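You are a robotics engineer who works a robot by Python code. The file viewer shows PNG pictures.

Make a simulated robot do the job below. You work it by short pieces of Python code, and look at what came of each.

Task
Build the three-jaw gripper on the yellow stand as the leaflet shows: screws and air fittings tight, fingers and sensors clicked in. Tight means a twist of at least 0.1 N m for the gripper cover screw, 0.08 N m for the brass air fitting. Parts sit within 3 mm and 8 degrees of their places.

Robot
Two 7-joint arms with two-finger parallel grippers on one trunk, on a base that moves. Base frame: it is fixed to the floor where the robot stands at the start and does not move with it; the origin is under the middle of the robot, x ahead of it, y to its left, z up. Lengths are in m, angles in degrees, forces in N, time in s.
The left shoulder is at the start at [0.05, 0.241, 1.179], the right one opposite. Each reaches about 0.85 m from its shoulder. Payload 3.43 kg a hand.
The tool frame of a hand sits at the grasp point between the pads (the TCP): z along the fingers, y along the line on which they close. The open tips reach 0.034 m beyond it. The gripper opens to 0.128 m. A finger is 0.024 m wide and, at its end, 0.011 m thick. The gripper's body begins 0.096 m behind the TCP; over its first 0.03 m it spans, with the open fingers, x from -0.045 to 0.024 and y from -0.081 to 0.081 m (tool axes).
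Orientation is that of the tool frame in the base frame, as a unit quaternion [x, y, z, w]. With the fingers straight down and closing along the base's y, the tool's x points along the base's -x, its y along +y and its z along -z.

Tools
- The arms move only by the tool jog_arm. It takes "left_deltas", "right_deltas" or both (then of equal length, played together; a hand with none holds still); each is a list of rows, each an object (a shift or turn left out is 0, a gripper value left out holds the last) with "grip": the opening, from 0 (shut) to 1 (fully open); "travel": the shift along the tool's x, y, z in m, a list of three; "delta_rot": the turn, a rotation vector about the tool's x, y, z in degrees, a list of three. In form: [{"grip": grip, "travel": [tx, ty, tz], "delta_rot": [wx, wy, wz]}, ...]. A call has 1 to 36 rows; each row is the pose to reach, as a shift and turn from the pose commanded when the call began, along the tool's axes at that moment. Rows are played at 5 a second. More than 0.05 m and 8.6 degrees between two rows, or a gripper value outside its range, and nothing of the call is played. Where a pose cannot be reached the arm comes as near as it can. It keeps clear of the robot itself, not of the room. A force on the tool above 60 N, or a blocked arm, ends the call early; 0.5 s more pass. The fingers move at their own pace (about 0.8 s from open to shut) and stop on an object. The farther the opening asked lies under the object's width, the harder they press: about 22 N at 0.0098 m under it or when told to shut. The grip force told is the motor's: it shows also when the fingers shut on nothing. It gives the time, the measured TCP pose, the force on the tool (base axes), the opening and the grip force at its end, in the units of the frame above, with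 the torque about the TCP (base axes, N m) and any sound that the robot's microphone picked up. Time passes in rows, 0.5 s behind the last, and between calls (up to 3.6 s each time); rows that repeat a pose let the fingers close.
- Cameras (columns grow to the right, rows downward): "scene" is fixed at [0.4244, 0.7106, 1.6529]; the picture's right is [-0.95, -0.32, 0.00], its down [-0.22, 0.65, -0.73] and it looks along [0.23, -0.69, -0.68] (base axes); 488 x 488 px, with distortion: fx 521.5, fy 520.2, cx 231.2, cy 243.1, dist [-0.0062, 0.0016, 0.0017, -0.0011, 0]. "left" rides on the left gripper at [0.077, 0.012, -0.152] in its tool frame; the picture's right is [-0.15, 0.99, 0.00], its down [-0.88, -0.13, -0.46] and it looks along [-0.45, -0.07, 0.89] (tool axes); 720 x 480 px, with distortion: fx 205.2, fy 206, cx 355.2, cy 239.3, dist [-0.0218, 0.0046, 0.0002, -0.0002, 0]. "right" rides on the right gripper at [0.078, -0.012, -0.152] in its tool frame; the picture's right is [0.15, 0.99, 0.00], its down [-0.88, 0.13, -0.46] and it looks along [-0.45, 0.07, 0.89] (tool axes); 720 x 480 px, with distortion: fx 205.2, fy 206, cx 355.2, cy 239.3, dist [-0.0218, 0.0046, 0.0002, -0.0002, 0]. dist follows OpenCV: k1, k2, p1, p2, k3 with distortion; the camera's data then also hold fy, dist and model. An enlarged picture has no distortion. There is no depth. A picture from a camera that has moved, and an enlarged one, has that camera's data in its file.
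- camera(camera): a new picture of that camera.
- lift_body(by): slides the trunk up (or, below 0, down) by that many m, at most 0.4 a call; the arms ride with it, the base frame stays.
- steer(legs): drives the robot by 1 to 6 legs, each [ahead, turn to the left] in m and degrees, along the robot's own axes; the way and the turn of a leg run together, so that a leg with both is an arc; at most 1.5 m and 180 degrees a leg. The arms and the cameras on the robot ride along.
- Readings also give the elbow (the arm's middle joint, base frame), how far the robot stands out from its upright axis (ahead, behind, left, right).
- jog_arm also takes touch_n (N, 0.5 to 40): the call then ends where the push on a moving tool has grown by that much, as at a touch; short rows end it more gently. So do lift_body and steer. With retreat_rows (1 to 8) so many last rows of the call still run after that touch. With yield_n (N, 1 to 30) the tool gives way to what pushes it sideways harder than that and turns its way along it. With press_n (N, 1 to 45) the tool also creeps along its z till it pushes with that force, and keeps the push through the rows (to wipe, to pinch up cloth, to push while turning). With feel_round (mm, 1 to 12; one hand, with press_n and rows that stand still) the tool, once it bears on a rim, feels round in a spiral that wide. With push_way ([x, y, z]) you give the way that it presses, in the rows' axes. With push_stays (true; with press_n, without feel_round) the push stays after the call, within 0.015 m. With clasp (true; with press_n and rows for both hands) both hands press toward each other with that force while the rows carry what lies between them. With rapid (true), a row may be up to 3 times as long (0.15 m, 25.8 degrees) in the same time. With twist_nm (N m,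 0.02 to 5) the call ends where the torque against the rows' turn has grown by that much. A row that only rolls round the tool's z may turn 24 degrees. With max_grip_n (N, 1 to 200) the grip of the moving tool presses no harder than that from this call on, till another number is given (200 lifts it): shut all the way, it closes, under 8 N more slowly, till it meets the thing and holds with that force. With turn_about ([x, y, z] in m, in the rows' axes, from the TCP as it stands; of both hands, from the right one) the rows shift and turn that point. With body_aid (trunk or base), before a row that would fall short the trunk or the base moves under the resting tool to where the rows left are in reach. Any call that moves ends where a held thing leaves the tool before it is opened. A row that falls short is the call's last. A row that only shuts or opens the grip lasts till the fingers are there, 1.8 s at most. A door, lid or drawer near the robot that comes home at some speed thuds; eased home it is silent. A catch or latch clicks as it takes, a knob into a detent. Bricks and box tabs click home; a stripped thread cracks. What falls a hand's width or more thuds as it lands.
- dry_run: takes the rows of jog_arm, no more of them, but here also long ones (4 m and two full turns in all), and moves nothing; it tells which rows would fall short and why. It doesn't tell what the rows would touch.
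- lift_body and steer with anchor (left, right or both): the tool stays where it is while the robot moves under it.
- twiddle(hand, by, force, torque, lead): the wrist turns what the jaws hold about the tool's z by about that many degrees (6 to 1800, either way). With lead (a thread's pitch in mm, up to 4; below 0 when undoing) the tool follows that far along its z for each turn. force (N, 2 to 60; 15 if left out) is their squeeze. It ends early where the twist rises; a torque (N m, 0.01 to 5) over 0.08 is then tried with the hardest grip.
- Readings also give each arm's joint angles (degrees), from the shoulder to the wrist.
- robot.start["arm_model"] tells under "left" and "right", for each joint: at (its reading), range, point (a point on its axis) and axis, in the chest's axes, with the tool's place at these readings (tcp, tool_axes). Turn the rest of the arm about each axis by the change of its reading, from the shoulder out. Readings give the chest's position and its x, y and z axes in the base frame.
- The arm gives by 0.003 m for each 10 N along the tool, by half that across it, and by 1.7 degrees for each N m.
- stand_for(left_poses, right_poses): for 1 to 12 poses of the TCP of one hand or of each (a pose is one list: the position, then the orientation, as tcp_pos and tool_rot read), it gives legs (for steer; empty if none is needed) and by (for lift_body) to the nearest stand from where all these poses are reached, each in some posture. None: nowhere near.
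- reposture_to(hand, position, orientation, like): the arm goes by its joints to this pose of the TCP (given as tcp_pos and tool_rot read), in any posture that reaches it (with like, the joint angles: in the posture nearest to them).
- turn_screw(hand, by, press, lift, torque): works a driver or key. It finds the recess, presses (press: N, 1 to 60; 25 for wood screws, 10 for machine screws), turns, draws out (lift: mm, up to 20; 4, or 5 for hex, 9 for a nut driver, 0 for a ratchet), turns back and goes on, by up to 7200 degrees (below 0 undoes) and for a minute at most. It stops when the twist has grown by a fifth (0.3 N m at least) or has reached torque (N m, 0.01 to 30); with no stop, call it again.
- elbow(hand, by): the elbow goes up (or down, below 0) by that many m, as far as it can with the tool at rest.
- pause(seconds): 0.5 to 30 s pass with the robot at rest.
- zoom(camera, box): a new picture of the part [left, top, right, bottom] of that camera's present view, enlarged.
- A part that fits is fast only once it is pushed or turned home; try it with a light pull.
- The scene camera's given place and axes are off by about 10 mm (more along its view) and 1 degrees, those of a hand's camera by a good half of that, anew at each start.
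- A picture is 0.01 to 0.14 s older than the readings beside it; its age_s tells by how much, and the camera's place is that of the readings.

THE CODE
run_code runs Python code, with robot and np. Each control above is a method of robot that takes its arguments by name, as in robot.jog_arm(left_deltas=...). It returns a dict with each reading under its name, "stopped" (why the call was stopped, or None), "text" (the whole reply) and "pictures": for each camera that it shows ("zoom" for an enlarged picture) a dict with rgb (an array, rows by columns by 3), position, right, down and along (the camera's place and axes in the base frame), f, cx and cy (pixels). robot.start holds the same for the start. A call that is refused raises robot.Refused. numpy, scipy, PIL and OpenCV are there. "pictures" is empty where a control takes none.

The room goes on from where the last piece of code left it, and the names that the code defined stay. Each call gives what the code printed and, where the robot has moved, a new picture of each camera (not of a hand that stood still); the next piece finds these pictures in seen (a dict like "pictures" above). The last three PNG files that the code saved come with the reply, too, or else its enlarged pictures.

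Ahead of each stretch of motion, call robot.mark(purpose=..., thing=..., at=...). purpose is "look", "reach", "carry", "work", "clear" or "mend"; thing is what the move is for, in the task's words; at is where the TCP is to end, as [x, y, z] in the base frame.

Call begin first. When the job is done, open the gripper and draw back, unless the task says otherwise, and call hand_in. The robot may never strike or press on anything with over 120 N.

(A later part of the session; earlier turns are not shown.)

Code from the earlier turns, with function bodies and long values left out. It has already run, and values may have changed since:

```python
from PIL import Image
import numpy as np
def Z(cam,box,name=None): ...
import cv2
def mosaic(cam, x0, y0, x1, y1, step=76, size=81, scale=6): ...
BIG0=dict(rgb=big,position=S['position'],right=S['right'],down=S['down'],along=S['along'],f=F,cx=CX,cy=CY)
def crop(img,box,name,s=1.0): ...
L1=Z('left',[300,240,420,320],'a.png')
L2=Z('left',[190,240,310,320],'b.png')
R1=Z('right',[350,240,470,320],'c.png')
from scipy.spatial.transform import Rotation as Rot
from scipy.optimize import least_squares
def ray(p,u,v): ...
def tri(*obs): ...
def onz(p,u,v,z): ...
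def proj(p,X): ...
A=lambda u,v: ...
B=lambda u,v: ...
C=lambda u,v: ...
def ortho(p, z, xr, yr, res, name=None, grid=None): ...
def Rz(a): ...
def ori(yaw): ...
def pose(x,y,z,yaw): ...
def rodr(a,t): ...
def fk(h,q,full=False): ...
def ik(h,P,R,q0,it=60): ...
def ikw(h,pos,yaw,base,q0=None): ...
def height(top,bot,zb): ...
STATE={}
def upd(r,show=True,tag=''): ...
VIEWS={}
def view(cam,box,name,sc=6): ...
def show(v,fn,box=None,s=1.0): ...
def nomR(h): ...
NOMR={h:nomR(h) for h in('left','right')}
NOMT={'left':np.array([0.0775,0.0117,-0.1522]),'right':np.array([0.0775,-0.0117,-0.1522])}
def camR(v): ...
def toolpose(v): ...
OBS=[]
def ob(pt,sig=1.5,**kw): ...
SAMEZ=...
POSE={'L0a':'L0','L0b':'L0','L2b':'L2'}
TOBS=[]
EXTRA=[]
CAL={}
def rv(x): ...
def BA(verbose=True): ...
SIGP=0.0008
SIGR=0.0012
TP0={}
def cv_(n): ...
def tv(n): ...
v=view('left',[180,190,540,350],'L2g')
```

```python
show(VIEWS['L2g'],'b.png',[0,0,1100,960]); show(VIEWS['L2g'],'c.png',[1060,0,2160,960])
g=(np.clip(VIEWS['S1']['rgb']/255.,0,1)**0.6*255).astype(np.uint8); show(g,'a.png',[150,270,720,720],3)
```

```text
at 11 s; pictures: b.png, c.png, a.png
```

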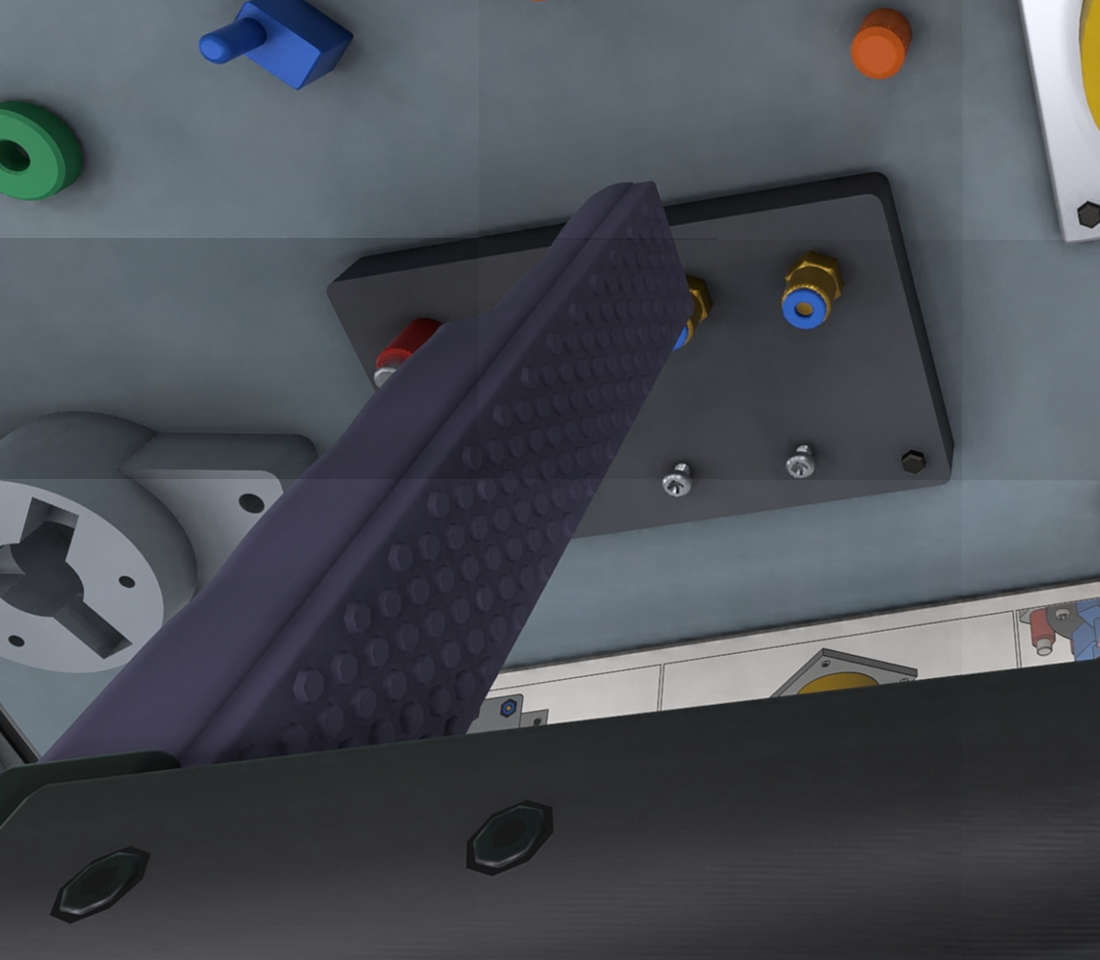

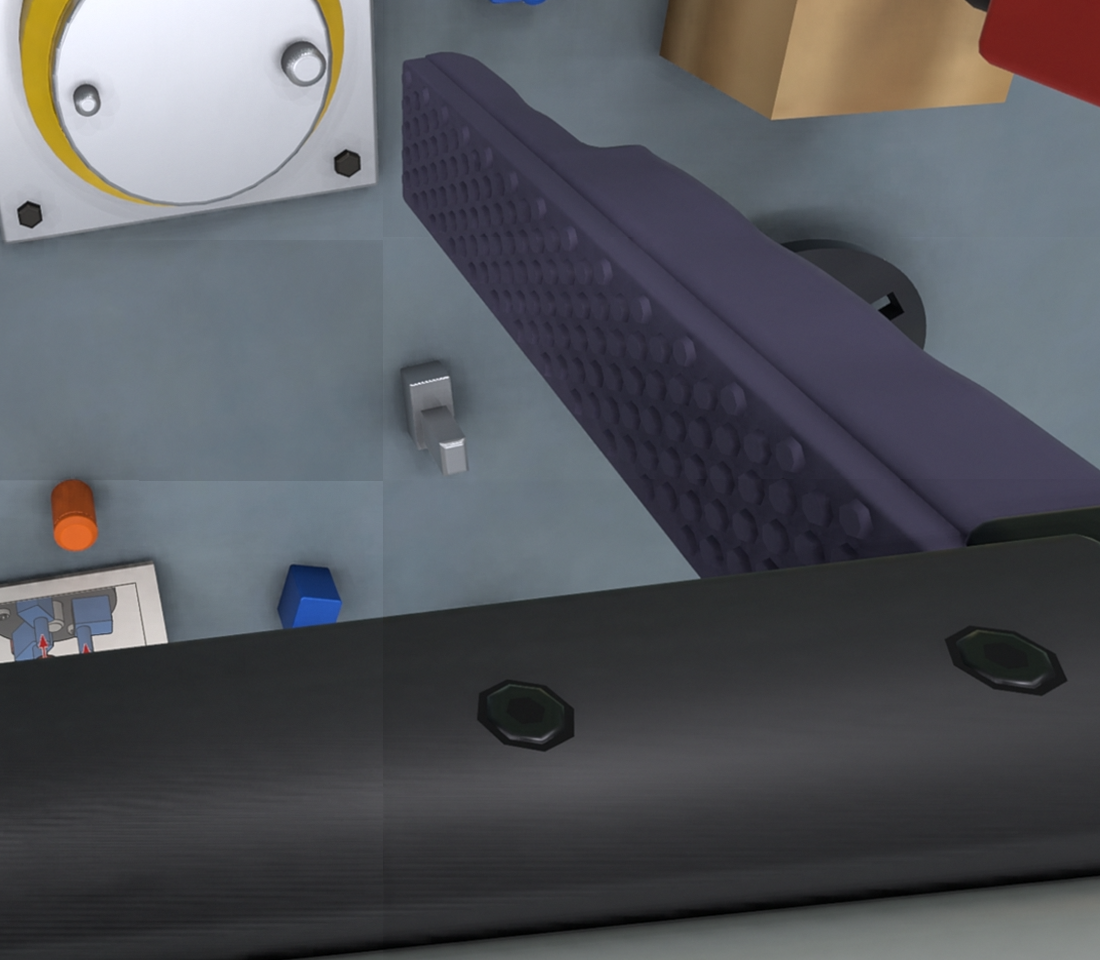

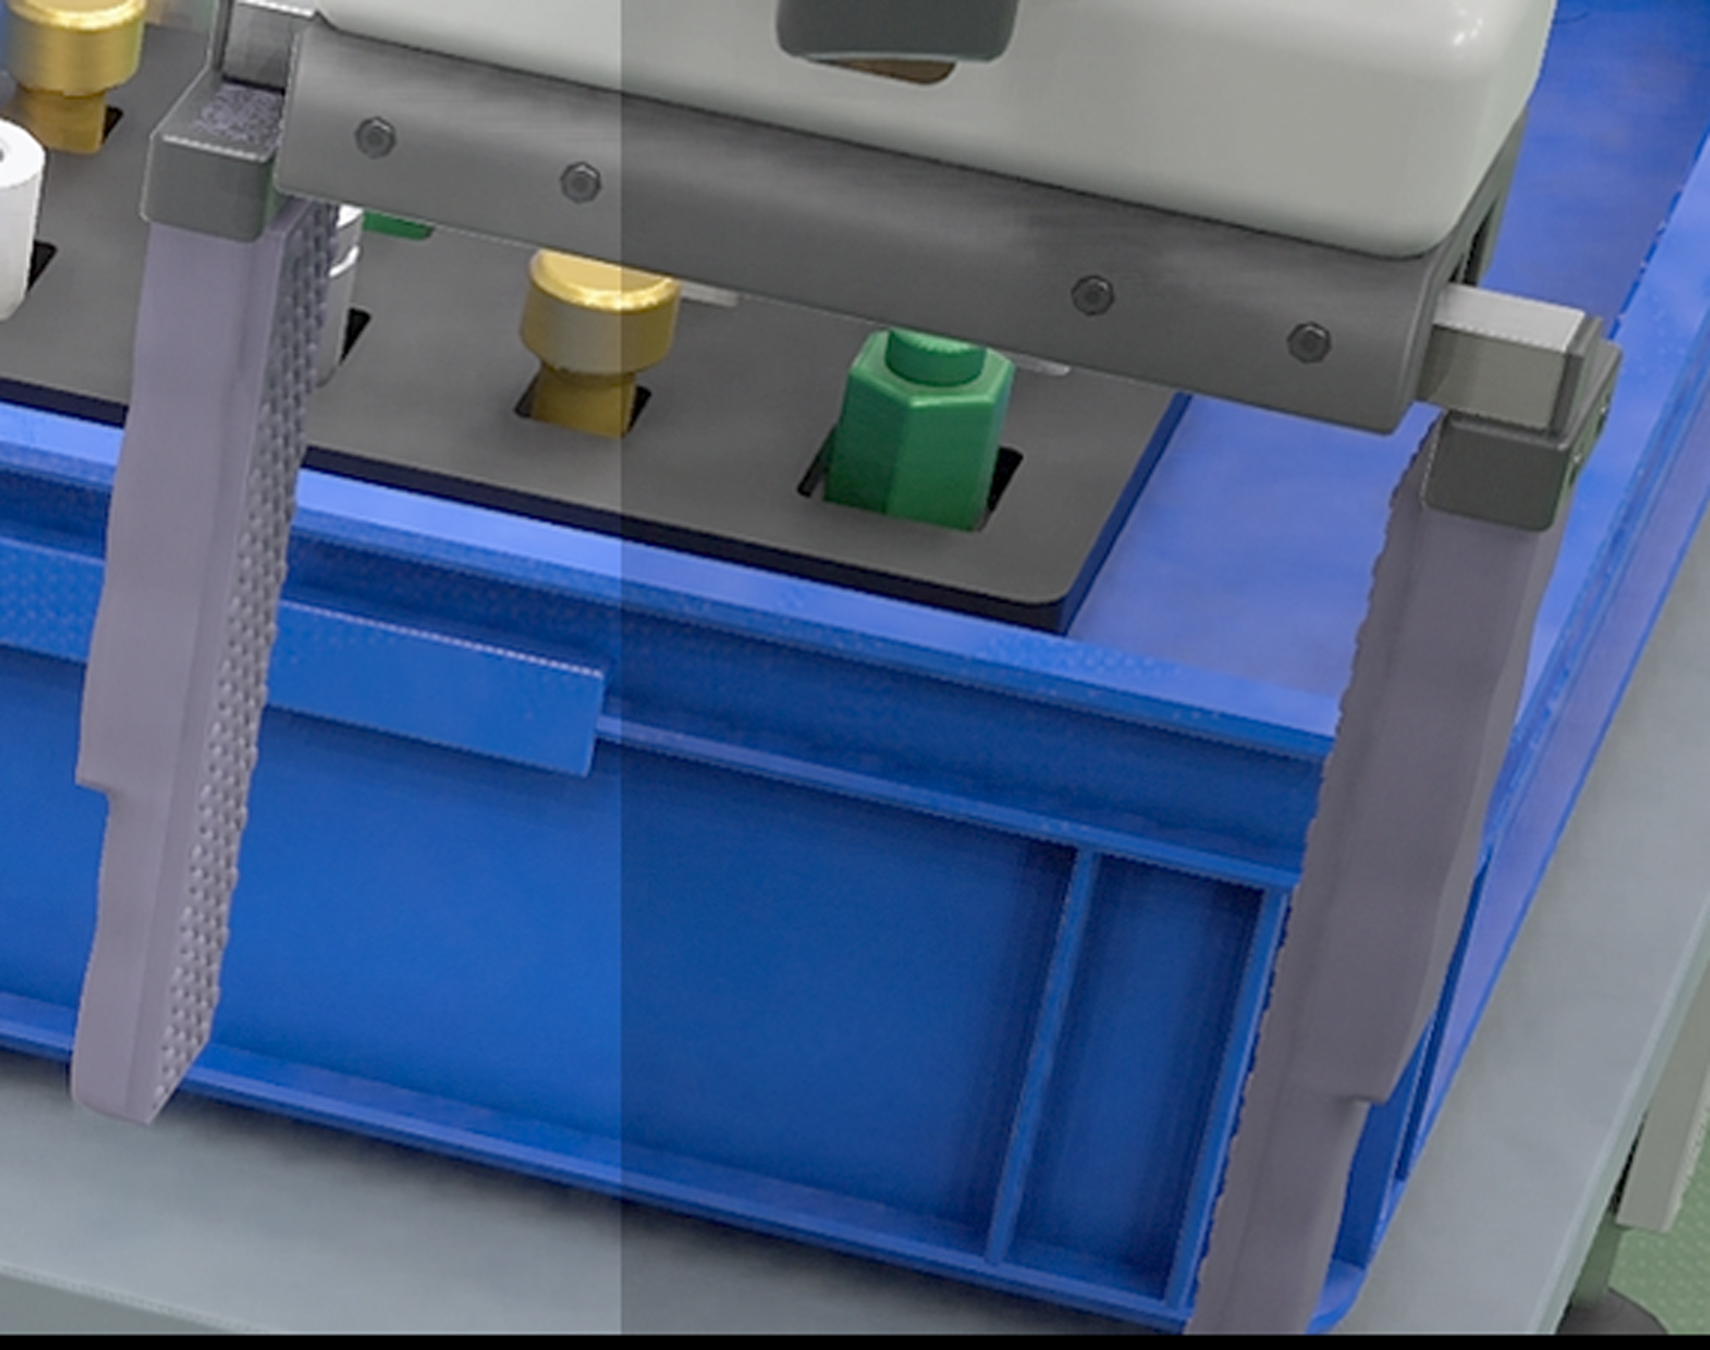

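```python
import inspect
def BA(verbose=True,only=None):
    pts=sorted({o[1] for o in OBS}); vs=sorted({o[0] for o in OBS}|{o[0] for o in TOBS})
    vs=sorted(set(vs)|{VIEWS[n]['attach'] for n in vs if 'attach' in VIEWS[n]})
    pk=sorted({POSE.get(n,n) for n in vs if VIEWS[n]['cam']!='scene'})
    tp=sorted({o[1] for o in TOBS})
    ip={p:18+6*len(pk)+3*i for i,p in enumerate(pts)}; ik_={k:18+6*i for i,k in enumerate(pk)}
    n0=18+6*len(pk)+3*len(pts); it={p:n0+3*i for i,p in enumerate(tp)}
    x0=np.zeros(n0+3*len(tp))
    for p in pts:
        oo=[(VIEWS[o[0]],o[2],o[3]) for o in OBS if o[1]==p]
        x0[ip[p]:ip[p]+3]=CAL['P'][p] if p in CAL.get('P',{}) else (tri(*oo)[0] if len(oo)>1 else onz(*oo[0],0.9))
    for p in tp: x0[it[p]:it[p]+3]=TP0[p]
    if 'x18' in CAL: x0[:18]=CAL['x18']
    nom={}
    for n in vs:
        v=VIEWS[n]
        if v['cam']!='scene':
            Rt,p1=toolpose(v); nom[n]=(Rt,(p1+v['tcp'])/2)
    RS=camR(BIG0)
    mi={'left':6,'right':12}
    def cams(x):
        out={}
        for n in vs:
            v=VIEWS[n]
            if v['cam']!='scene':
                h=v['cam'];i=ik_[POSE.get(n,n)];m=mi[h]
                Rt=rv(x[i+3:i+6])@nom[n][0]; pt=nom[n][1]+x[i:i+3]
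                out[n]=(Rt@rv(x[m+3:m+6])@NOMR[h],pt+Rt@(NOMT[h]+x[m:m+3]),Rt,pt)
        for n in vs:
            v=VIEWS[n]
            if v['cam']=='scene': out[n]=(rv(x[3:6])@RS,BIG0['position']+x[0:3])+(out[v['attach']][2:] if 'attach' in v else (None,None))
        return out
    def res(x):
        c=cams(x); r=[]
        for n,p,u,v_,s in OBS:
            v=VIEWS[n]; q=(x[ip[p]:ip[p]+3]-c[n][1])@c[n][0]
            r+=[(v['cx']+v['f']*q[0]/q[2]-u)/s,(v['cy']+v['f']*q[1]/q[2]-v_)/s]
        for n,p,u,v_,s in TOBS:
            v=VIEWS[n]; q=(c[n][3]+c[n][2]@x[it[p]:it[p]+3]-c[n][1])@c[n][0]
            r+=[(v['cx']+v['f']*q[0]/q[2]-u)/s,(v['cy']+v['f']*q[1]/q[2]-v_)/s]
        r+=list(x[0:3]/0.01)+list(x[3:6]/0.015)
        for m in (6,12): r+=list(x[m:m+3]/0.005)+list(x[m+3:m+6]/0.008)
        for k in pk: r+=list(x[ik_[k]:ik_[k]+3]/SIGP)+list(x[ik_[k]+3:ik_[k]+6]/SIGR)
        for g in SAMEZ:
            z=np.array([x[ip[p]+2] for p in g if p in ip])
            if len(z)>1: r+=list((z-z.mean())/0.0001)
        P={p:x[i:i+3] for p,i in ip.items()}; T={p:x[i:i+3] for p,i in it.items()}
        for f in EXTRA: r+=list(f(P,T))
        return np.array(r)
    s=least_squares(res,x0,x_scale=0.001,max_nfev=12)
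    s=least_squares(res,s.x,x_scale=0.001,loss='soft_l1',f_scale=2.0,max_nfev=8)
    x=s.x; cov=np.linalg.inv(s.jac.T@s.jac); sd=np.sqrt(np.diag(cov)); CAL['x18']=x[:18].copy()
    CAL['P']={p:x[i:i+3].copy() for p,i in ip.items()}; CAL['T']={p:x[i:i+3].copy() for p,i in it.items()}
    CAL['scene']=(rv(x[3:6])@RS,BIG0['position']+x[0:3])
    for h,m in mi.items(): CAL[h]=(rv(x[m+3:m+6])@NOMR[h],NOMT[h]+x[m:m+3])
    CAL['cams']=cams(x)
    r=res(x); n=len(OBS)+len(TOBS); e=np.hypot(r[0:2*n:2],r[1:2*n:2])
    print('rms',np.sqrt((e**2).mean()),'worst',[((OBS+TOBS)[i][:2],float(round(e[i],1))) for i in np.argsort(-e)[:5]])
    for nm,i in (('scene',0),('left',6),('right',12)): print(nm,(x[i:i+3]*1000).round(2),np.degrees(x[i+3:i+6]).round(2),'sd',(sd[i:i+3]*1000).round(2),np.degrees(sd[i+3:i+6]).round(2))
    if verbose:
        for k in pk: print(k,(x[ik_[k]:ik_[k]+3]*1000).round(2),np.degrees(x[ik_[k]+3:ik_[k]+6]).round(2))
        for p in pts:
            if only is None or p in only: print(p,CAL['P'][p],(sd[ip[p]:ip[p]+3]*1000).round(1))
        for p in tp:
            if only is None or p in only: print(p,CAL['T'][p],(sd[it[p]:it[p]+3]*1000).round(1))
VIEWS['S1']['attach']='R1'; POSE.update(R2g='R2',L2g='L2')
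s1=lambda u,v:(150+u/3,270+v/3)
for n,d in {'R2g':dict(s1=(131,585),s2=(521,626),s3=(1412,720),s4=(1757,757),tMF=(556,72),tMB=(558,201),tPF=(1316,173),tPB=(1281,284)),
            'L2g':dict(s1=(100,885),s2=(510,838),s3=(1586,715),s4=(2066,660),tMF=(653,182),tMB=(692,305),tPF=(1463,61),tPB=(1463,197)),
            'S1':dict(s4=s1(375,136),s3=s1(581,183),s2=s1(1092,295),s1=s1(1309,342),tPF=s1(150,1121),tPB=s1(208,1040))}.items():
    for p,uv in d.items(): TOBS.append((n,p,uv[0],uv[1],(1.0 if n=='S1' else 2.0)*(1 if p[0]=='s' else 1.7)))
TP0.update(s1=[0.02,-0.05,-0.1],s2=[0.02,-0.03,-0.1],s3=[0.02,0.03,-0.1],s4=[0.02,0.05,-0.1],tMF=[0.011,-0.064,0.034],tMB=[-0.011,-0.064,0.034],tPF=[0.011,0.064,0.034],tPB=[-0.011,0.064,0.034])
def symm(P,T):
    m=np.array([1,-1,1]); r=[]
    for a,b in (('s1','s4'),('s2','s3'),('tMF','tPF'),('tMB','tPB')): r+=list((T[a]-m*T[b])/0.0001)
    r+=list((T['tPF']-np.array([-1,1,1])*T['tPB'])/0.0003)
    r+=[(T['tPF'][2]-0.0335)/0.0007,(T['tPF'][1]-0.064)/0.0007,(T['s1'][0]-T['s2'][0])/0.0001,(T['s1'][2]-T['s2'][2])/0.0001]
    return r
EXTRA[:]=[symm]
BA()
```

```text
rms 0.568239028745813 worst [(('L2b', 'w1'), 1.9), (('R2g', 'tPB'), 1.5), (('R1', 'finR'), 1.3), (('R2g', 'tMB'), 1.1), (('S1', 'tPB'), 1.1)]
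scene [ 7.61 -6.76 -4.56] [ 0.26  0.21 -0.09] sd [1.74 1.91 2.54] [0.1  0.08 0.08]
left [-2.44 -2.92  0.63] [-0.33 -0.14  0.24] sd [0.55 0.17 1.02] [0.07 0.1  0.08]
right [  2.63   1.08 -12.07] [ 0.21 -0.29  0.63] sd [0.56 0.18 1.03] [0.06 0.11 0.08]
L0 [0.22 0.07 0.17] [-0.01 -0.01  0.02]
L2 [-0.34  0.06  0.18] [-0.02 -0.01 -0.03]
R0 [ 0.27 -0.07  0.21] [ 0.   -0.02 -0.01]
R1 [ 0.04  0.67 -0.36] [ 0.06  0.04 -0.05]
R2 [-0.23 -0.7  -0.18] [-0.01 -0.01  0.09]
aM [ 0.6796 -0.3348  0.8749] [0.7 0.7 1.2]
aP [ 0.7213 -0.3485  0.8749] [0.7 0.8 1.2]
bFL [0.5648 0.1487 0.8617] [0.8 0.9 1.3]
bFR [0.55   0.034  0.8617] [0.7 0.8 1.3]
finL1 [0.6254 0.1943 0.8915] [0.9 1.  1.2]
finR [ 0.514  -0.2276  0.8915] [0.6 0.6 1.1]
fit1 [ 0.6539 -0.0821  0.8984] [0.7 0.8 1.2]
fit2 [ 0.647  -0.1316  0.8984] [0.7 0.7 1.2]
green [0.5529 0.3112 1.0447] [0.9 1.1 1.2]
hA [ 0.6873 -0.3814  0.8969] [0.7 0.8 1.2]
hB [ 0.7    -0.4426  0.8969] [0.7 0.9 1.2]
hC [ 0.6408 -0.4231  0.8969] [0.6 0.8 1.2]
pinB [0.6187 0.1167 0.9189] [0.8 0.9 1.3]
pinS [0.6105 0.0512 0.9187] [0.8 0.8 1.4]
red [0.6344 0.2971 1.0747] [1.  1.1 1.2]
ring [ 0.5283 -0.3426  0.8604] [0.6 0.7 1.2]
scr1 [ 0.7251 -0.1164  0.8818] [1.  1.1 1.2]
scr2 [ 0.7186 -0.1659  0.8817] [0.8 0.8 1.2]
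scr3 [ 0.7123 -0.2156  0.8818] [0.7 0.8 1.2]
sen1 [ 0.6411 -0.1811  0.9025] [0.6 0.7 1.2]
sen2 [ 0.6348 -0.2308  0.9025] [0.6 0.7 1.2]
tbL [ 0.7416 -0.0768  0.8735] [0.9 0.9 1.2]
tbR [ 0.7177 -0.2587  0.8735] [0.7 0.7 1.2]
tip1 [ 0.5819 -0.0305  0.876 ] [0.7 0.7 1.2]
tip2 [ 0.524  -0.1271  0.876 ] [0.6 0.7 1.2]
tip3 [ 0.7998 -0.0017  0.876 ] [1.  1.  1.2]
w1 [0.6923 0.3182 0.9186] [1.1 1.2 1.2]
w2 [0.4924 0.2918 0.9185] [0.9 1.1 1.2]
w3 [0.5075 0.3597 0.9186] [1.  1.3 1.2]
s1 [ 0.0226 -0.0532 -0.1047] [0.5 0.2 1. ]
s2 [ 0.0226 -0.0292 -0.1047] [0.5 0.1 1. ]
s3 [ 0.0226  0.0292 -0.1047] [0.5 0.1 1. ]
s4 [ 0.0226  0.0532 -0.1047] [0.5 0.2 1. ]
tMB [-0.0113 -0.0645  0.0337] [0.3 0.3 0.8]
tMF [ 0.0113 -0.0645  0.0336] [0.3 0.3 0.7]
tPB [-0.0113  0.0645  0.0337] [0.3 0.3 0.8]
tPF [0.0113 0.0645 0.0336] [0.3 0.3 0.7]
at 11 s; pictures: none, as the robot has not moved
```

```python
from scipy.ndimage import map_coordinates,gaussian_filter
_G={}
def gimg(v):
    k=v['name']
    if k not in _G or _G[k][0] is not v['rgb']: _G[k]=(v['rgb'],gaussian_filter(np.sqrt(v['rgb'].astype(np.float32)),(1,1,0)))
    return _G[k][1]
def edges(v,uv,nrm,w=6,thr=0.08):
    g=gimg(v); t=np.arange(-w,w+0.01,0.5)
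    U=uv[:,0,None]+nrm[:,0,None]*t; V=uv[:,1,None]+nrm[:,1,None]*t
    pr=np.stack([map_coordinates(g[:,:,c],[V,U],order=1,mode='nearest') for c in range(3)],-1)
    d=np.linalg.norm(pr[:,2:]-pr[:,:-2],axis=-1)/np.sqrt(3); tt=t[1:-1]
    i=d.argmax(1); ok=(d.max(1)>thr)&(i>0)&(i<len(tt)-1)
    i=np.clip(i,1,len(tt)-2); n=np.arange(len(i)); a,b,c=d[n,i-1],d[n,i],d[n,i+1]
    off=tt[i]+0.5*0.5*(a-c)/(a-2*b+c-1e-9)
    return uv+nrm*off[:,None],ok
def circ(c,r,a): return np.stack([c[0]+r*np.cos(a),c[1]+r*np.sin(a),np.full_like(a,c[2])],-1)
def fitcircle(vs,c,r,fixz=False,fixr=False,ws=(10,5,3),thr=0.08,n=90):
    # vs: list of (view,(a0,a1) deg) 
    x=np.r_[c,r].astype(float); x00=x.copy()
    for w in ws:
        D=[]
        for v,rg in vs:
            a=np.radians(np.concatenate([np.linspace(rg[i],rg[i+1],n) for i in range(0,len(rg),2)])); uv=proj(v,circ(x[:3],x[3],a)); tg=proj(v,circ(x[:3],x[3],a+1e-3))-uv
            tg/=np.linalg.norm(tg,axis=1)[:,None]; nr=np.c_[tg[:,1],-tg[:,0]]
            e,ok=edges(v,uv,nr,w,thr); D.append((v,a[ok],e[ok],nr[ok]))
        def res(y):
            rr=[((proj(v,circ(y[:3],y[3],a))-e)*nr).sum(1) for v,a,e,nr in D]
            return np.r_[np.concatenate(rr),(y[2]-x00[2])*(1e6 if fixz else 1),(y[3]-x00[3])*(1e6 if fixr else 1)]
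        s=least_squares(res,x,x_scale=1e-3,loss='cauchy',f_scale=0.7); x=s.x
    return x,float(np.median(np.abs(s.fun)).round(2)),[len(d[1]) for d in D]
def overlay(v,curves,fn,pad=60,s=2,gamma=1.0,box=None):
    uvs=[proj(v,np.array(c)) for c in curves]; al=np.vstack(uvs)
    if box is None: box=[max(0,int(al[:,0].min()-pad)),max(0,int(al[:,1].min()-pad)),int(al[:,0].max()+pad),int(al[:,1].max()+pad)]
    im=v['rgb'][box[1]:box[3],box[0]:box[2]]
    if gamma!=1: im=((im/255.)**gamma*255).astype(np.uint8)
    s=min(s,1900/max(im.shape[:2]))
    im=cv2.resize(im,None,fx=s,fy=s,interpolation=cv2.INTER_CUBIC)
    cols=[(255,0,0),(0,255,0),(255,255,0),(0,255,255),(255,0,255)]
    for k,uv in enumerate(uvs):
        p=((uv-np.array(box[:2])+0.5)*s-0.5)
        if len(p)>8:
            for q in p: cv2.circle(im,(int(round(q[0]*16)),int(round(q[1]*16))),16,cols[k%5],-1,cv2.LINE_AA,4)
        elif len(p)==1: cv2.drawMarker(im,tuple(np.round(p[0]).astype(int).tolist()),cols[k%5],cv2.MARKER_CROSS,9,1)
        else: cv2.polylines(im,[np.round(p*16).astype(np.int32)],False,cols[k%5],1,cv2.LINE_AA,4)
    if fn: Image.fromarray(im).save(fn)
    return im
AA=np.radians(np.arange(0,360,6.))
P=CAL['P']; S0=cv_('S0'); vR1,vR2,vL2=cv_('R1'),cv_('R2'),cv_('L2')
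hc=(P['hA']+P['hB']+P['hC'])/3; print('hc',hc,[np.linalg.norm(P[k]-hc) for k in('hA','hB','hC')],[np.degrees(np.arctan2(*(P[k]-hc)[1::-1])) for k in('hA','hB','hC')],np.degrees(np.arctan2(*(P['aP']-P['aM'])[1::-1])))
print('housing top',fitcircle([(vR2,(0,360)),(vR1,(0,360)),(S0,(0,360))],hc,0.047))
print('bore',fitcircle([(vR2,(0,360))],hc,0.018,fixz=True))
print('housing bottom',fitcircle([(S0,(125,185)),(vL2,(130,200))],[hc[0],hc[1],0.849],0.047,fixr=True,thr=0.03))
sc_=(P['pinB']+P['pinS'])/2; print('stand',sc_,np.linalg.norm(P['pinB']-P['pinS']),np.degrees(np.arctan2(*(P['pinB']-P['pinS'])[1::-1])),np.degrees(np.arctan2(*(P['bFL']-P['bFR'])[1::-1])))
print('stand top',fitcircle([(vL2,(0,360)),(S0,(0,360))],[sc_[0],sc_[1],0.909],0.044))
for k,uv in dict(sM=(910,1327),sP=(1023,1344)).items(): print(k,[onz(vR2,*uv,z) for z in (0.875,0.88)])
print(tri((vR2,910,1327),(vL2,12,809)))
A_=lambda u,v:(S0,1100+u/1.5,750+v/1.5); B_=lambda u,v:(S0,900+u/1.5,1450+v/1.5); C_=lambda u,v:(S0,300+u/1.1,1450+v/1.1)
def zunder(obs,Pt):
    o,d=ray(*obs); t=((Pt-o)[:2]@d[:2])/(d[:2]@d[:2]); return (o+t*d)
print('table',zunder(C_(694,1082),P['w1']),zunder(C_(1347,1464),P['w3']),zunder((cv_('L2b'),391,128),P['w2']))
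overlay(S0,[circ(hc,0.047,AA),circ([hc[0],hc[1],0.849],0.047,AA),circ([hc[0],hc[1],0.875],0.047,AA)],'a.png',pad=100,s=2.5)
overlay(S0,[circ([sc_[0],sc_[1],0.909],0.044,AA),circ([*P['pinB'][:2],0.909],0.006,AA[::3]),circ([*P['pinS'][:2],0.909],0.004,AA[::3])],'b.png',pad=100,s=2.5);
```

```text
hc [ 0.676  -0.4157  0.8969] [np.float64(0.03606217452586072), np.float64(0.0359986741787281), np.float64(0.035983830519441026)] [np.float64(71.79429838536818), np.float64(-48.29131665009107), np.float64(-168.16090815370092)] -18.18747373213972
housing top (array([ 0.676 , -0.4158,  0.8969,  0.048 ]), 0.26, [90, 70, 87])
bore (array([ 0.6759, -0.4158,  0.8969,  0.0184]), 0.1, [62])
housing bottom (array([ 0.6758, -0.4174,  0.8471,  0.047 ]), 0.15, [90, 84])
stand [0.6146 0.084  0.9188] 0.06603968630210845 82.84492892072515 82.64212398076437
stand top (array([0.6148, 0.0839, 0.9095, 0.0419]), 0.47, [84, 78])
sM [array([ 0.6391, -0.4728,  0.875 ]), array([ 0.6399, -0.4708,  0.88  ])]
sP [array([ 0.6714, -0.4837,  0.875 ]), array([ 0.6716, -0.4815,  0.88  ])]
(array([ 0.6393, -0.4726,  0.8752]), [0.18, 0.18])
table [0.6923 0.3182 0.8496] [0.5072 0.3596 0.8497] [0.4925 0.2918 0.8478]
at 11 s; pictures: a.png, b.png
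```

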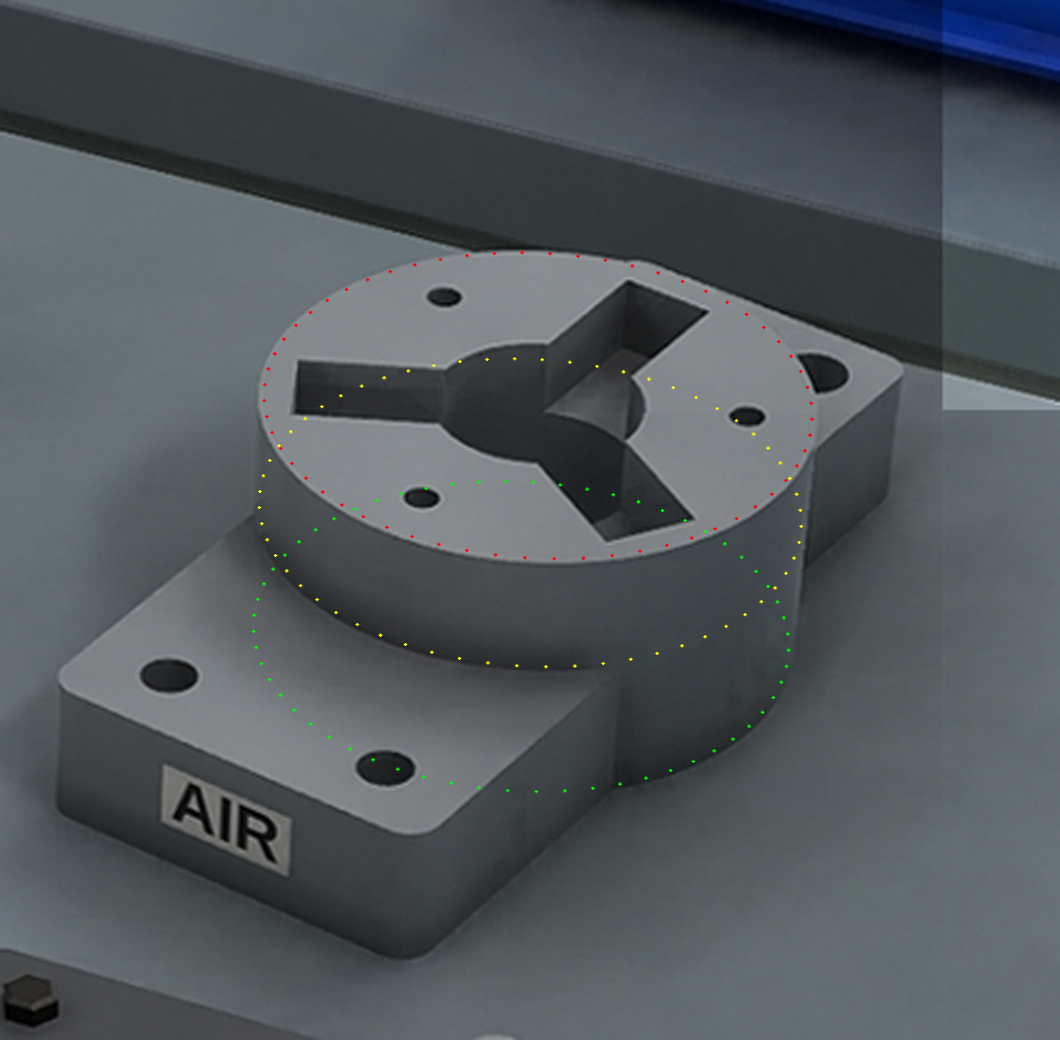

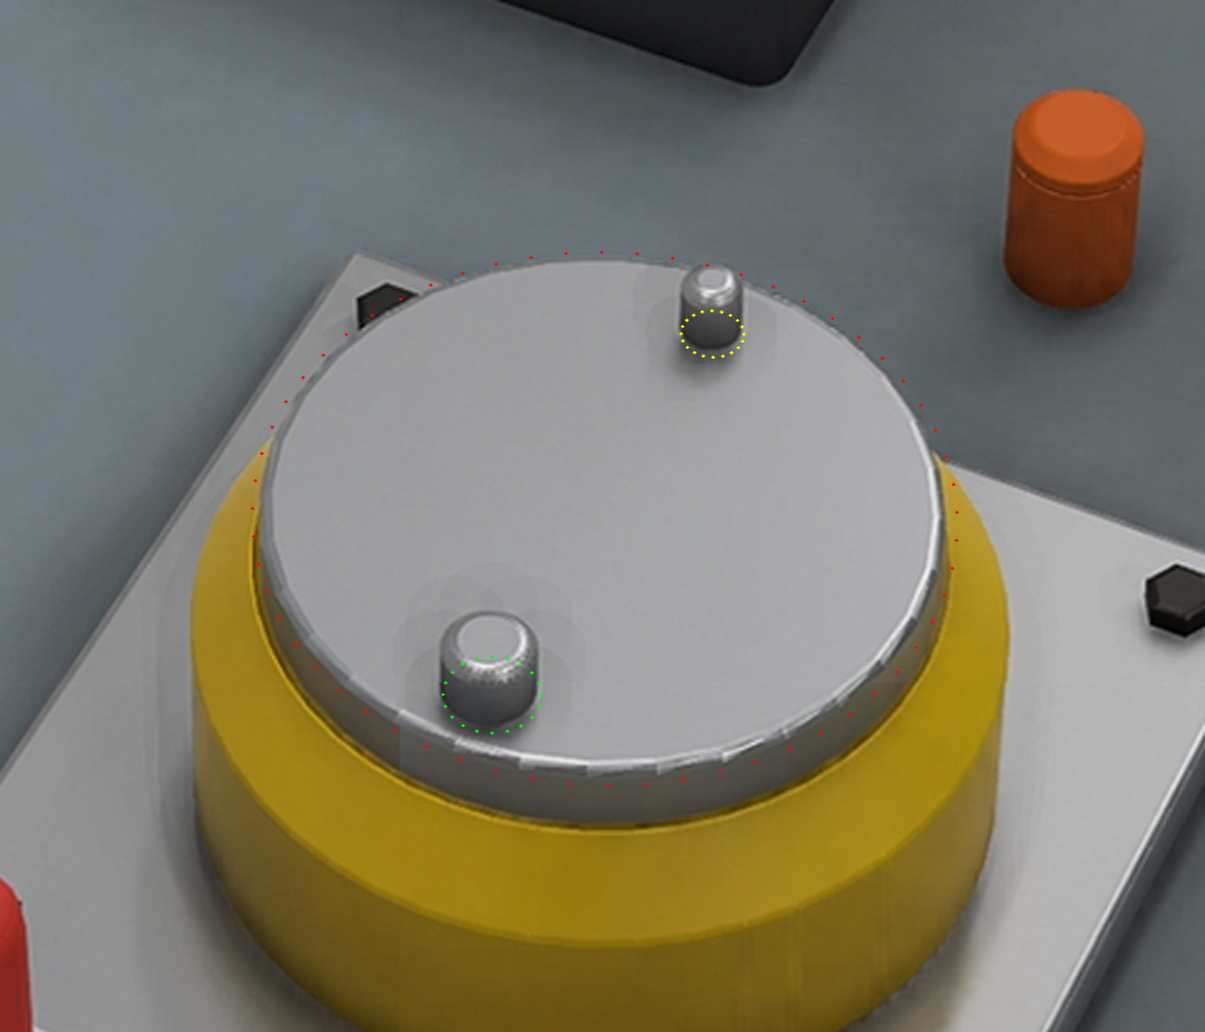

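```python
TZ=0.849
def yaw_of(Rm): return (np.degrees(np.arctan2(-Rm[1,0],-Rm[0,0])))
def wrap(a,ref=0): return (a-ref+180)%360-180+ref
EST={}
for h,n in (('left','L2'),('right','R2')):
    _,_,Rt,pt=CAL['cams'][n]; EST[h]=np.r_[pt,yaw_of(Rt)]
GRIP={'left':1.0,'right':1.0}
print(EST)
def G(w): return float(np.clip(w/0.128,0,1))
def plan(start,g0,wps,v=0.045,w=8.0,r=0.04,n=None,ease=True):
    # wps: list of (x,y,z,yaw[,grip]); rounded polyline, sampled into rows
    pts=[np.r_[start,g0]]
    for p in wps:
        p=list(p)
        if len(p)==4: p.append(pts[-1][4])
        pts.append(np.array(p,float))
    dense=[pts[0]]
    for i in range(1,len(pts)-1):
        a,b,c=pts[i-1:i+2]; la=np.linalg.norm((b-a)[:3]); lc=np.linalg.norm((c-b)[:3])
        ri=r[i-1] if hasattr(r,'__len__') else r
        p0=b+(a-b)*min(0.5,ri/max(la,1e-9)); p2=b+(c-b)*min(0.5,ri/max(lc,1e-9))
        for t in np.linspace(0,1,15): dense.append((1-t)**2*p0+2*t*(1-t)*b+t*t*p2)
    dense.append(pts[-1]); dense=np.array(dense); d=np.diff(dense,axis=0)
    cost=np.maximum(np.linalg.norm(d[:,:3],axis=1)/v,np.abs(d[:,3])/w)+1e-9
    s=np.r_[0,np.cumsum(cost)]; T=s[-1]
    N=n or int(np.ceil(T+(1.8 if ease else 0))); N=max(N,1)
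    wt=np.ones(N)
    if ease and N>=4: wt[0]=0.55; wt[-1]=0.3; wt[-2]=0.7
    elif ease and N>=2: wt[-1]=0.5
    ss=np.cumsum(wt)/wt.sum()*T
    return np.stack([np.interp(ss,s,dense[:,k]) for k in range(5)],1)
def torows(start,tr):
    Rm=ori(start[3]).as_matrix()
    return [dict(travel=[float(x) for x in Rm.T@(p[:3]-start[:3])],delta_rot=[0.,0.,float(-(p[3]-start[3]))],grip=float(np.clip(p[4],0,1))) for p in tr]
def brief(r,h):
    print('t',r.get('time_s'),'| stopped:',r['stopped'])
    for hh in (h if isinstance(h,(list,tuple)) else [h]):
        q=Rot.from_quat(r[hh+'_tool_rot']).as_matrix()
        print(' ',hh,'tcp',r[hh+'_tcp_pos'],'yaw %.2f'%yaw_of(q),'tilt',np.degrees(q[:2,2]).round(2),'est',EST[hh].round(4),'F',r[hh+'_ft_force'],'T',r[hh+'_torque'],'w',r[hh+'_gripper_width'],'gf',r[hh+'_finger_force'],'q',r[hh+'_joint angles'])
    known=('time_s','left_','right_','trunk travel','robot x','stands out','chest ')
    for l in r['text'].split('\n'):
        if l and not l.startswith(known): print('  >>',l)
def play(h,tr,**kw):
    rows=torows(EST[h],tr)
    r=robot.jog_arm(**{h+'_deltas':rows},**kw); upd(r,False)
    EST[h]=tr[-1][:4].copy(); GRIP[h]=tr[-1][4]
    if r['stopped'] or 'press_n' in kw or 'yield_n' in kw: sync(h)
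    brief(r,h); return r
def sync(h):
    EST[h]=np.r_[STATE[h+'_tcp_pos'],wrap(yaw_of(Rot.from_quat(STATE[h+'_tool_rot']).as_matrix()),EST[h][3])]
def go(h,wps,v=0.045,w=8.0,r=0.04,hold=0,dry=False,ease=True,**kw):
    tr=plan(EST[h],GRIP[h],wps,v,w,r,ease=ease)
    if hold: tr=np.vstack([tr]+[tr[-1:]]*hold)
    if dry:
        rr=robot.dry_run(**{h+'_deltas':torows(EST[h],tr[-36:] if len(tr)>36 else tr)}); print(len(tr),'rows;',rr['text']); return rr
    while len(tr)>36:
        rr=play(h,tr[:30],**kw); tr=tr[30:]
        if rr['stopped']: return rr
    return play(h,tr,**kw)
def grip(h,g,**kw): return play(h,np.array([np.r_[EST[h],g]]),**kw)
def mark(p,t,at): robot.mark(purpose=p,thing=t,at=[round(float(x),4) for x in at[:3]])
HG=(0.676,-0.4157,0.891,-108.2)
go('right',[(0.676,-0.4157,0.97,-108.2),HG],dry=True)
mark('reach','gripper housing',HG)
r=go('right',[(0.676,-0.4157,0.97,-108.2),HG],v=0.035)
v=view('right',[260,120,450,310],'R3'); show(v,'a.png')
```

```text
{'left': array([ 0.5609,  0.0364,  1.1253, -8.4155]), 'right': array([   0.6736,   -0.4189,    1.0497, -107.3175])}
6 rows; every row is in reach
t 12.4 | stopped: None
  right tcp [0.6755, -0.4155, 0.8915] yaw -108.30 tilt [ 0.07 -0.09] est [   0.676    -0.4157    0.891  -108.2   ] F [0.4, 0.3, 0.8] T [-0.01, 0.02, -0.01] w 0.1281 gf 0.1 q [97.2, 59.1, -108.5, 98.4, -88.1, 77.5, -41.7]
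  >> right joints allow a turn about the tool's z of: [210.0, -130.0]
at 12 s; pictures: scene, right, a.png
```

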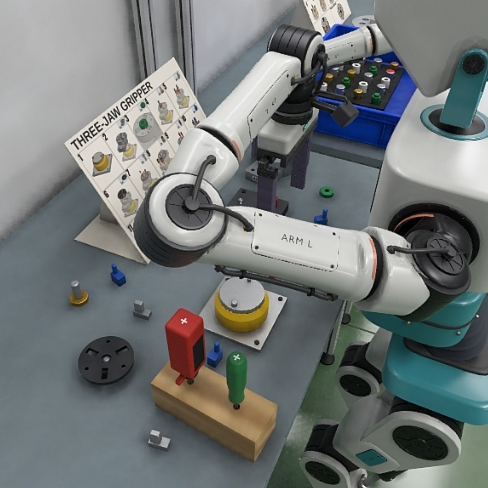

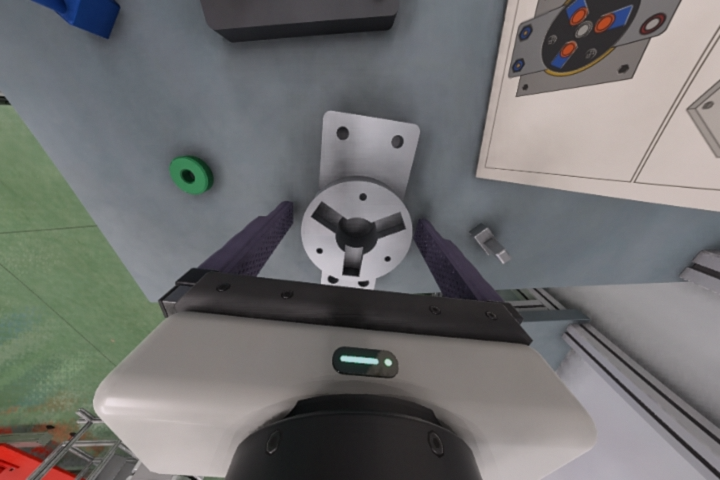

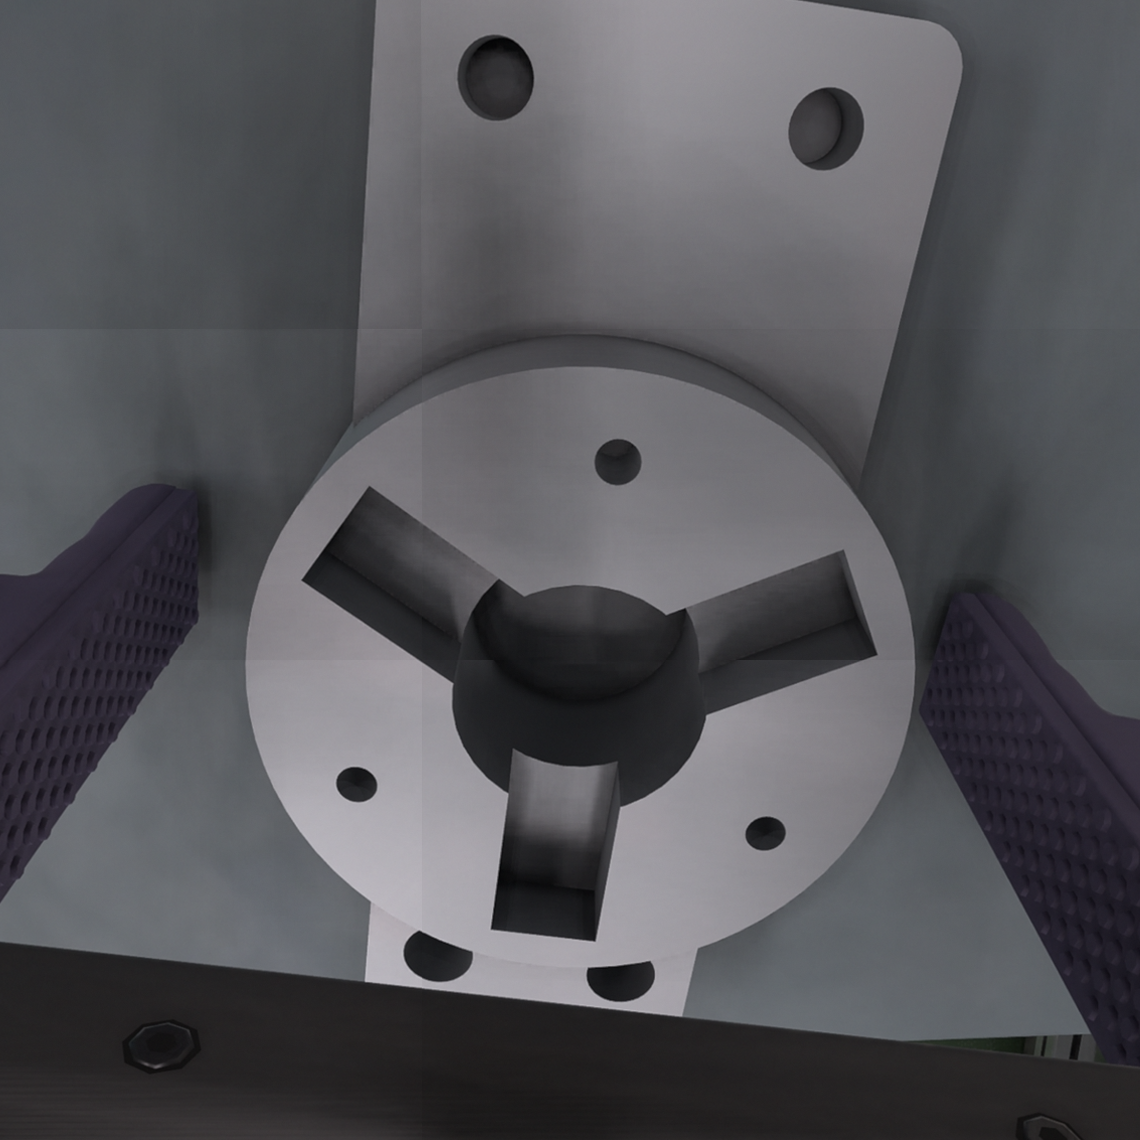

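```python
def m_circ(c,r,a0=0,a1=360,n=None):
    n=n or int(max(12,min(90,r*np.radians(a1-a0)/0.0015)))
    a=np.radians(np.linspace(a0,a1,n,endpoint=(a1-a0)<360))
    return circ(c,r,a),np.stack([-np.sin(a),np.cos(a),0*a],-1)
def m_line(a,b,n=None,trim=0.1):
    a=np.array(a,float);b=np.array(b,float);L=np.linalg.norm(b-a);n=n or int(max(9,L/0.0012))
    t=np.linspace(trim,1-trim,n)[:,None]; return a+(b-a)*t,np.tile((b-a)/L,(n,1))
def m_cat(ms): return np.vstack([m[0] for m in ms]),np.vstack([m[1] for m in ms])
def m_tf(m,yaw=0,t=(0,0,0)): R=Rz(yaw).as_matrix(); return m[0]@R.T+np.array(t),m[1]@R.T
def fitpose(vm,R,t,free=(1,1,1,1,1,1),ws=(10,5,3),thr=0.08,fn=None,gamma=1.0,s=2,sigR=None):
    # vm: list of (view,model); pose R,t in the views' frame; free flags tx,ty,tz,rx,ry,rz
    R=np.array(R);t=np.array(t,float);fr=np.array(free,bool)
    for w in ws:
        D=[]
        for v,(X,Tn) in vm:
            Xw=X@R.T+t; uv=proj(v,Xw); tg=proj(v,Xw+1e-4*Tn@R.T)-uv; tg/=np.linalg.norm(tg,axis=1)[:,None]; nr=np.c_[tg[:,1],-tg[:,0]]
            e,ok=edges(v,uv,nr,w,thr); ok&=(uv[:,0]>w)&(uv[:,1]>w)&(uv[:,0]<v['rgb'].shape[1]-w)&(uv[:,1]<v['rgb'].shape[0]-w)
            D.append((v,X[ok],e[ok],nr[ok]))
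        def full(y): x=np.zeros(6); x[fr]=y; return x
        def res(y):
            x=full(y); RR=rv(x[3:])@R
            return np.concatenate([((proj(v,X@RR.T+t+x[:3])-e)*nr).sum(1) for v,X,e,nr in D])
        sol=least_squares(res,np.zeros(fr.sum()),x_scale=1e-3,loss='cauchy',f_scale=max(0.7,w/6)); x=full(sol.x)
        R=rv(x[3:])@R; t=t+x[:3]
    q=(round(float(np.median(np.abs(sol.fun))),2),int((np.abs(sol.fun)<1.5).sum()),sum(len(m[0]) for v,m in vm))
    if fn: overlay(vm[0][0],[vm[0][1][0]@R.T+t],fn,gamma=gamma,s=s)
    return R,t,q
# housing frame: origin top centre, +x toward the AIR block
v=cv_('R3')
Rh=Rz(71.8).as_matrix(); th=np.array([0.676,-0.4157,0.8969])
H0=m_cat([m_circ((0,0,0),0.048)]+[m_circ((0.036*np.cos(a),0.036*np.sin(a),0),0.003) for a in np.radians([0,120,240])]+[m_circ((0.078,s*0.022,-0.022),0.0053) for s in(1,-1)])
print([Rh.T@(P[k]-th) for k in('aP','aM')],Rh.T@(np.array([0.6393,-0.4726,0.8752])-th))
R,t,q=fitpose([(v,H0)],Rh,th,ws=(20,10,5,3),fn='a.png',s=1.5); print(t,np.degrees(Rot.from_matrix(R).as_rotvec()),q)
def inframe(v,R,t):
    w=dict(v); w.update(position=R.T@(v['position']-t),right=R.T@v['right'],down=R.T@v['down'],along=R.T@v['along']); return w
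vh=inframe(v,R,t)
for uv in [(492,929),(595,941),(303,580),(370,487),(844,550),(877,654)]:
    p=onz(vh,*uv,0); print(p.round(4),[Rz(-a).apply(p).round(4) for a in(60,180,300) if Rz(-a).apply(p)[0]>0.03])
print('slot floor',zunder((vh,594,890),onz(vh,595,941,0)),zunder((vh,326,550),onz(vh,303,580,0)))
print('bore floor',zunder((vh,572,703),np.array([-0.0184,0,0])))
for c,r in [((0.036,0,0),0.003),((0.078,0.022,-0.022),0.0053),((0.078,-0.022,-0.022),0.0053)]: print(fitcircle([(vh,(0,360))],c,r,fixz=True))
v2=inframe(vR2,Rh,th)
for c,r in [((-0.0655,0.017,-0.022),0.006),((-0.0655,-0.017,-0.022),0.006),((0.078,0.022,-0.022),0.0053),((0.078,-0.022,-0.022),0.0053)]: print(fitcircle([(v2,(0,360))],c,r,fixz=True))
print('in tool',v['Rt'].T@(t-v['pt']))
```

```text
[array([ 0.078 , -0.0221, -0.022 ]), array([ 0.078 ,  0.0219, -0.022 ])] [-0.0655  0.0171 -0.0217]
[ 0.6762 -0.4153  0.8968] [ 0.1151 -0.001  71.4542] (0.23, 136, 170)
[-0.0419  0.008   0.    ] [array([ 0.0419, -0.008 ,  0.    ])]
[-0.0419 -0.0086  0.    ] [array([0.0419, 0.0086, 0.    ])]
[0.0135 0.0404 0.    ] [array([0.0417, 0.0085, 0.    ])]
[0.028  0.0321 0.    ] [array([ 0.0418, -0.0082,  0.    ])]
[ 0.0283 -0.0322  0.    ] [array([0.042 , 0.0085, 0.    ])]
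[ 0.0139 -0.0405  0.    ] [array([ 0.042 , -0.0082,  0.    ])]
slot floor [-0.0419 -0.0086 -0.0139] [ 0.0132  0.0396 -0.0132]
bore floor [-0.0182 -0.0014 -0.0362]
(array([0.036 , 0.0001, 0.    , 0.0031]), 0.04, [90])
(array([ 0.078 ,  0.0223, -0.022 ,  0.0049]), 0.12, [90])
(array([ 0.0781, -0.0217, -0.022 ,  0.005 ]), 0.07, [90])
(array([-0.066 ,  0.0172, -0.022 ,  0.0062]), 0.09, [90])
(array([-0.066 , -0.0168, -0.022 ,  0.0062]), 0.06, [90])
(array([ 0.0778,  0.0219, -0.022 ,  0.0049]), 0.05, [90])
(array([ 0.0779, -0.022 , -0.022 ,  0.0049]), 0.05, [90])
in tool [ 0.0006  0.0009 -0.0054]
at 12 s; pictures: a.png
```

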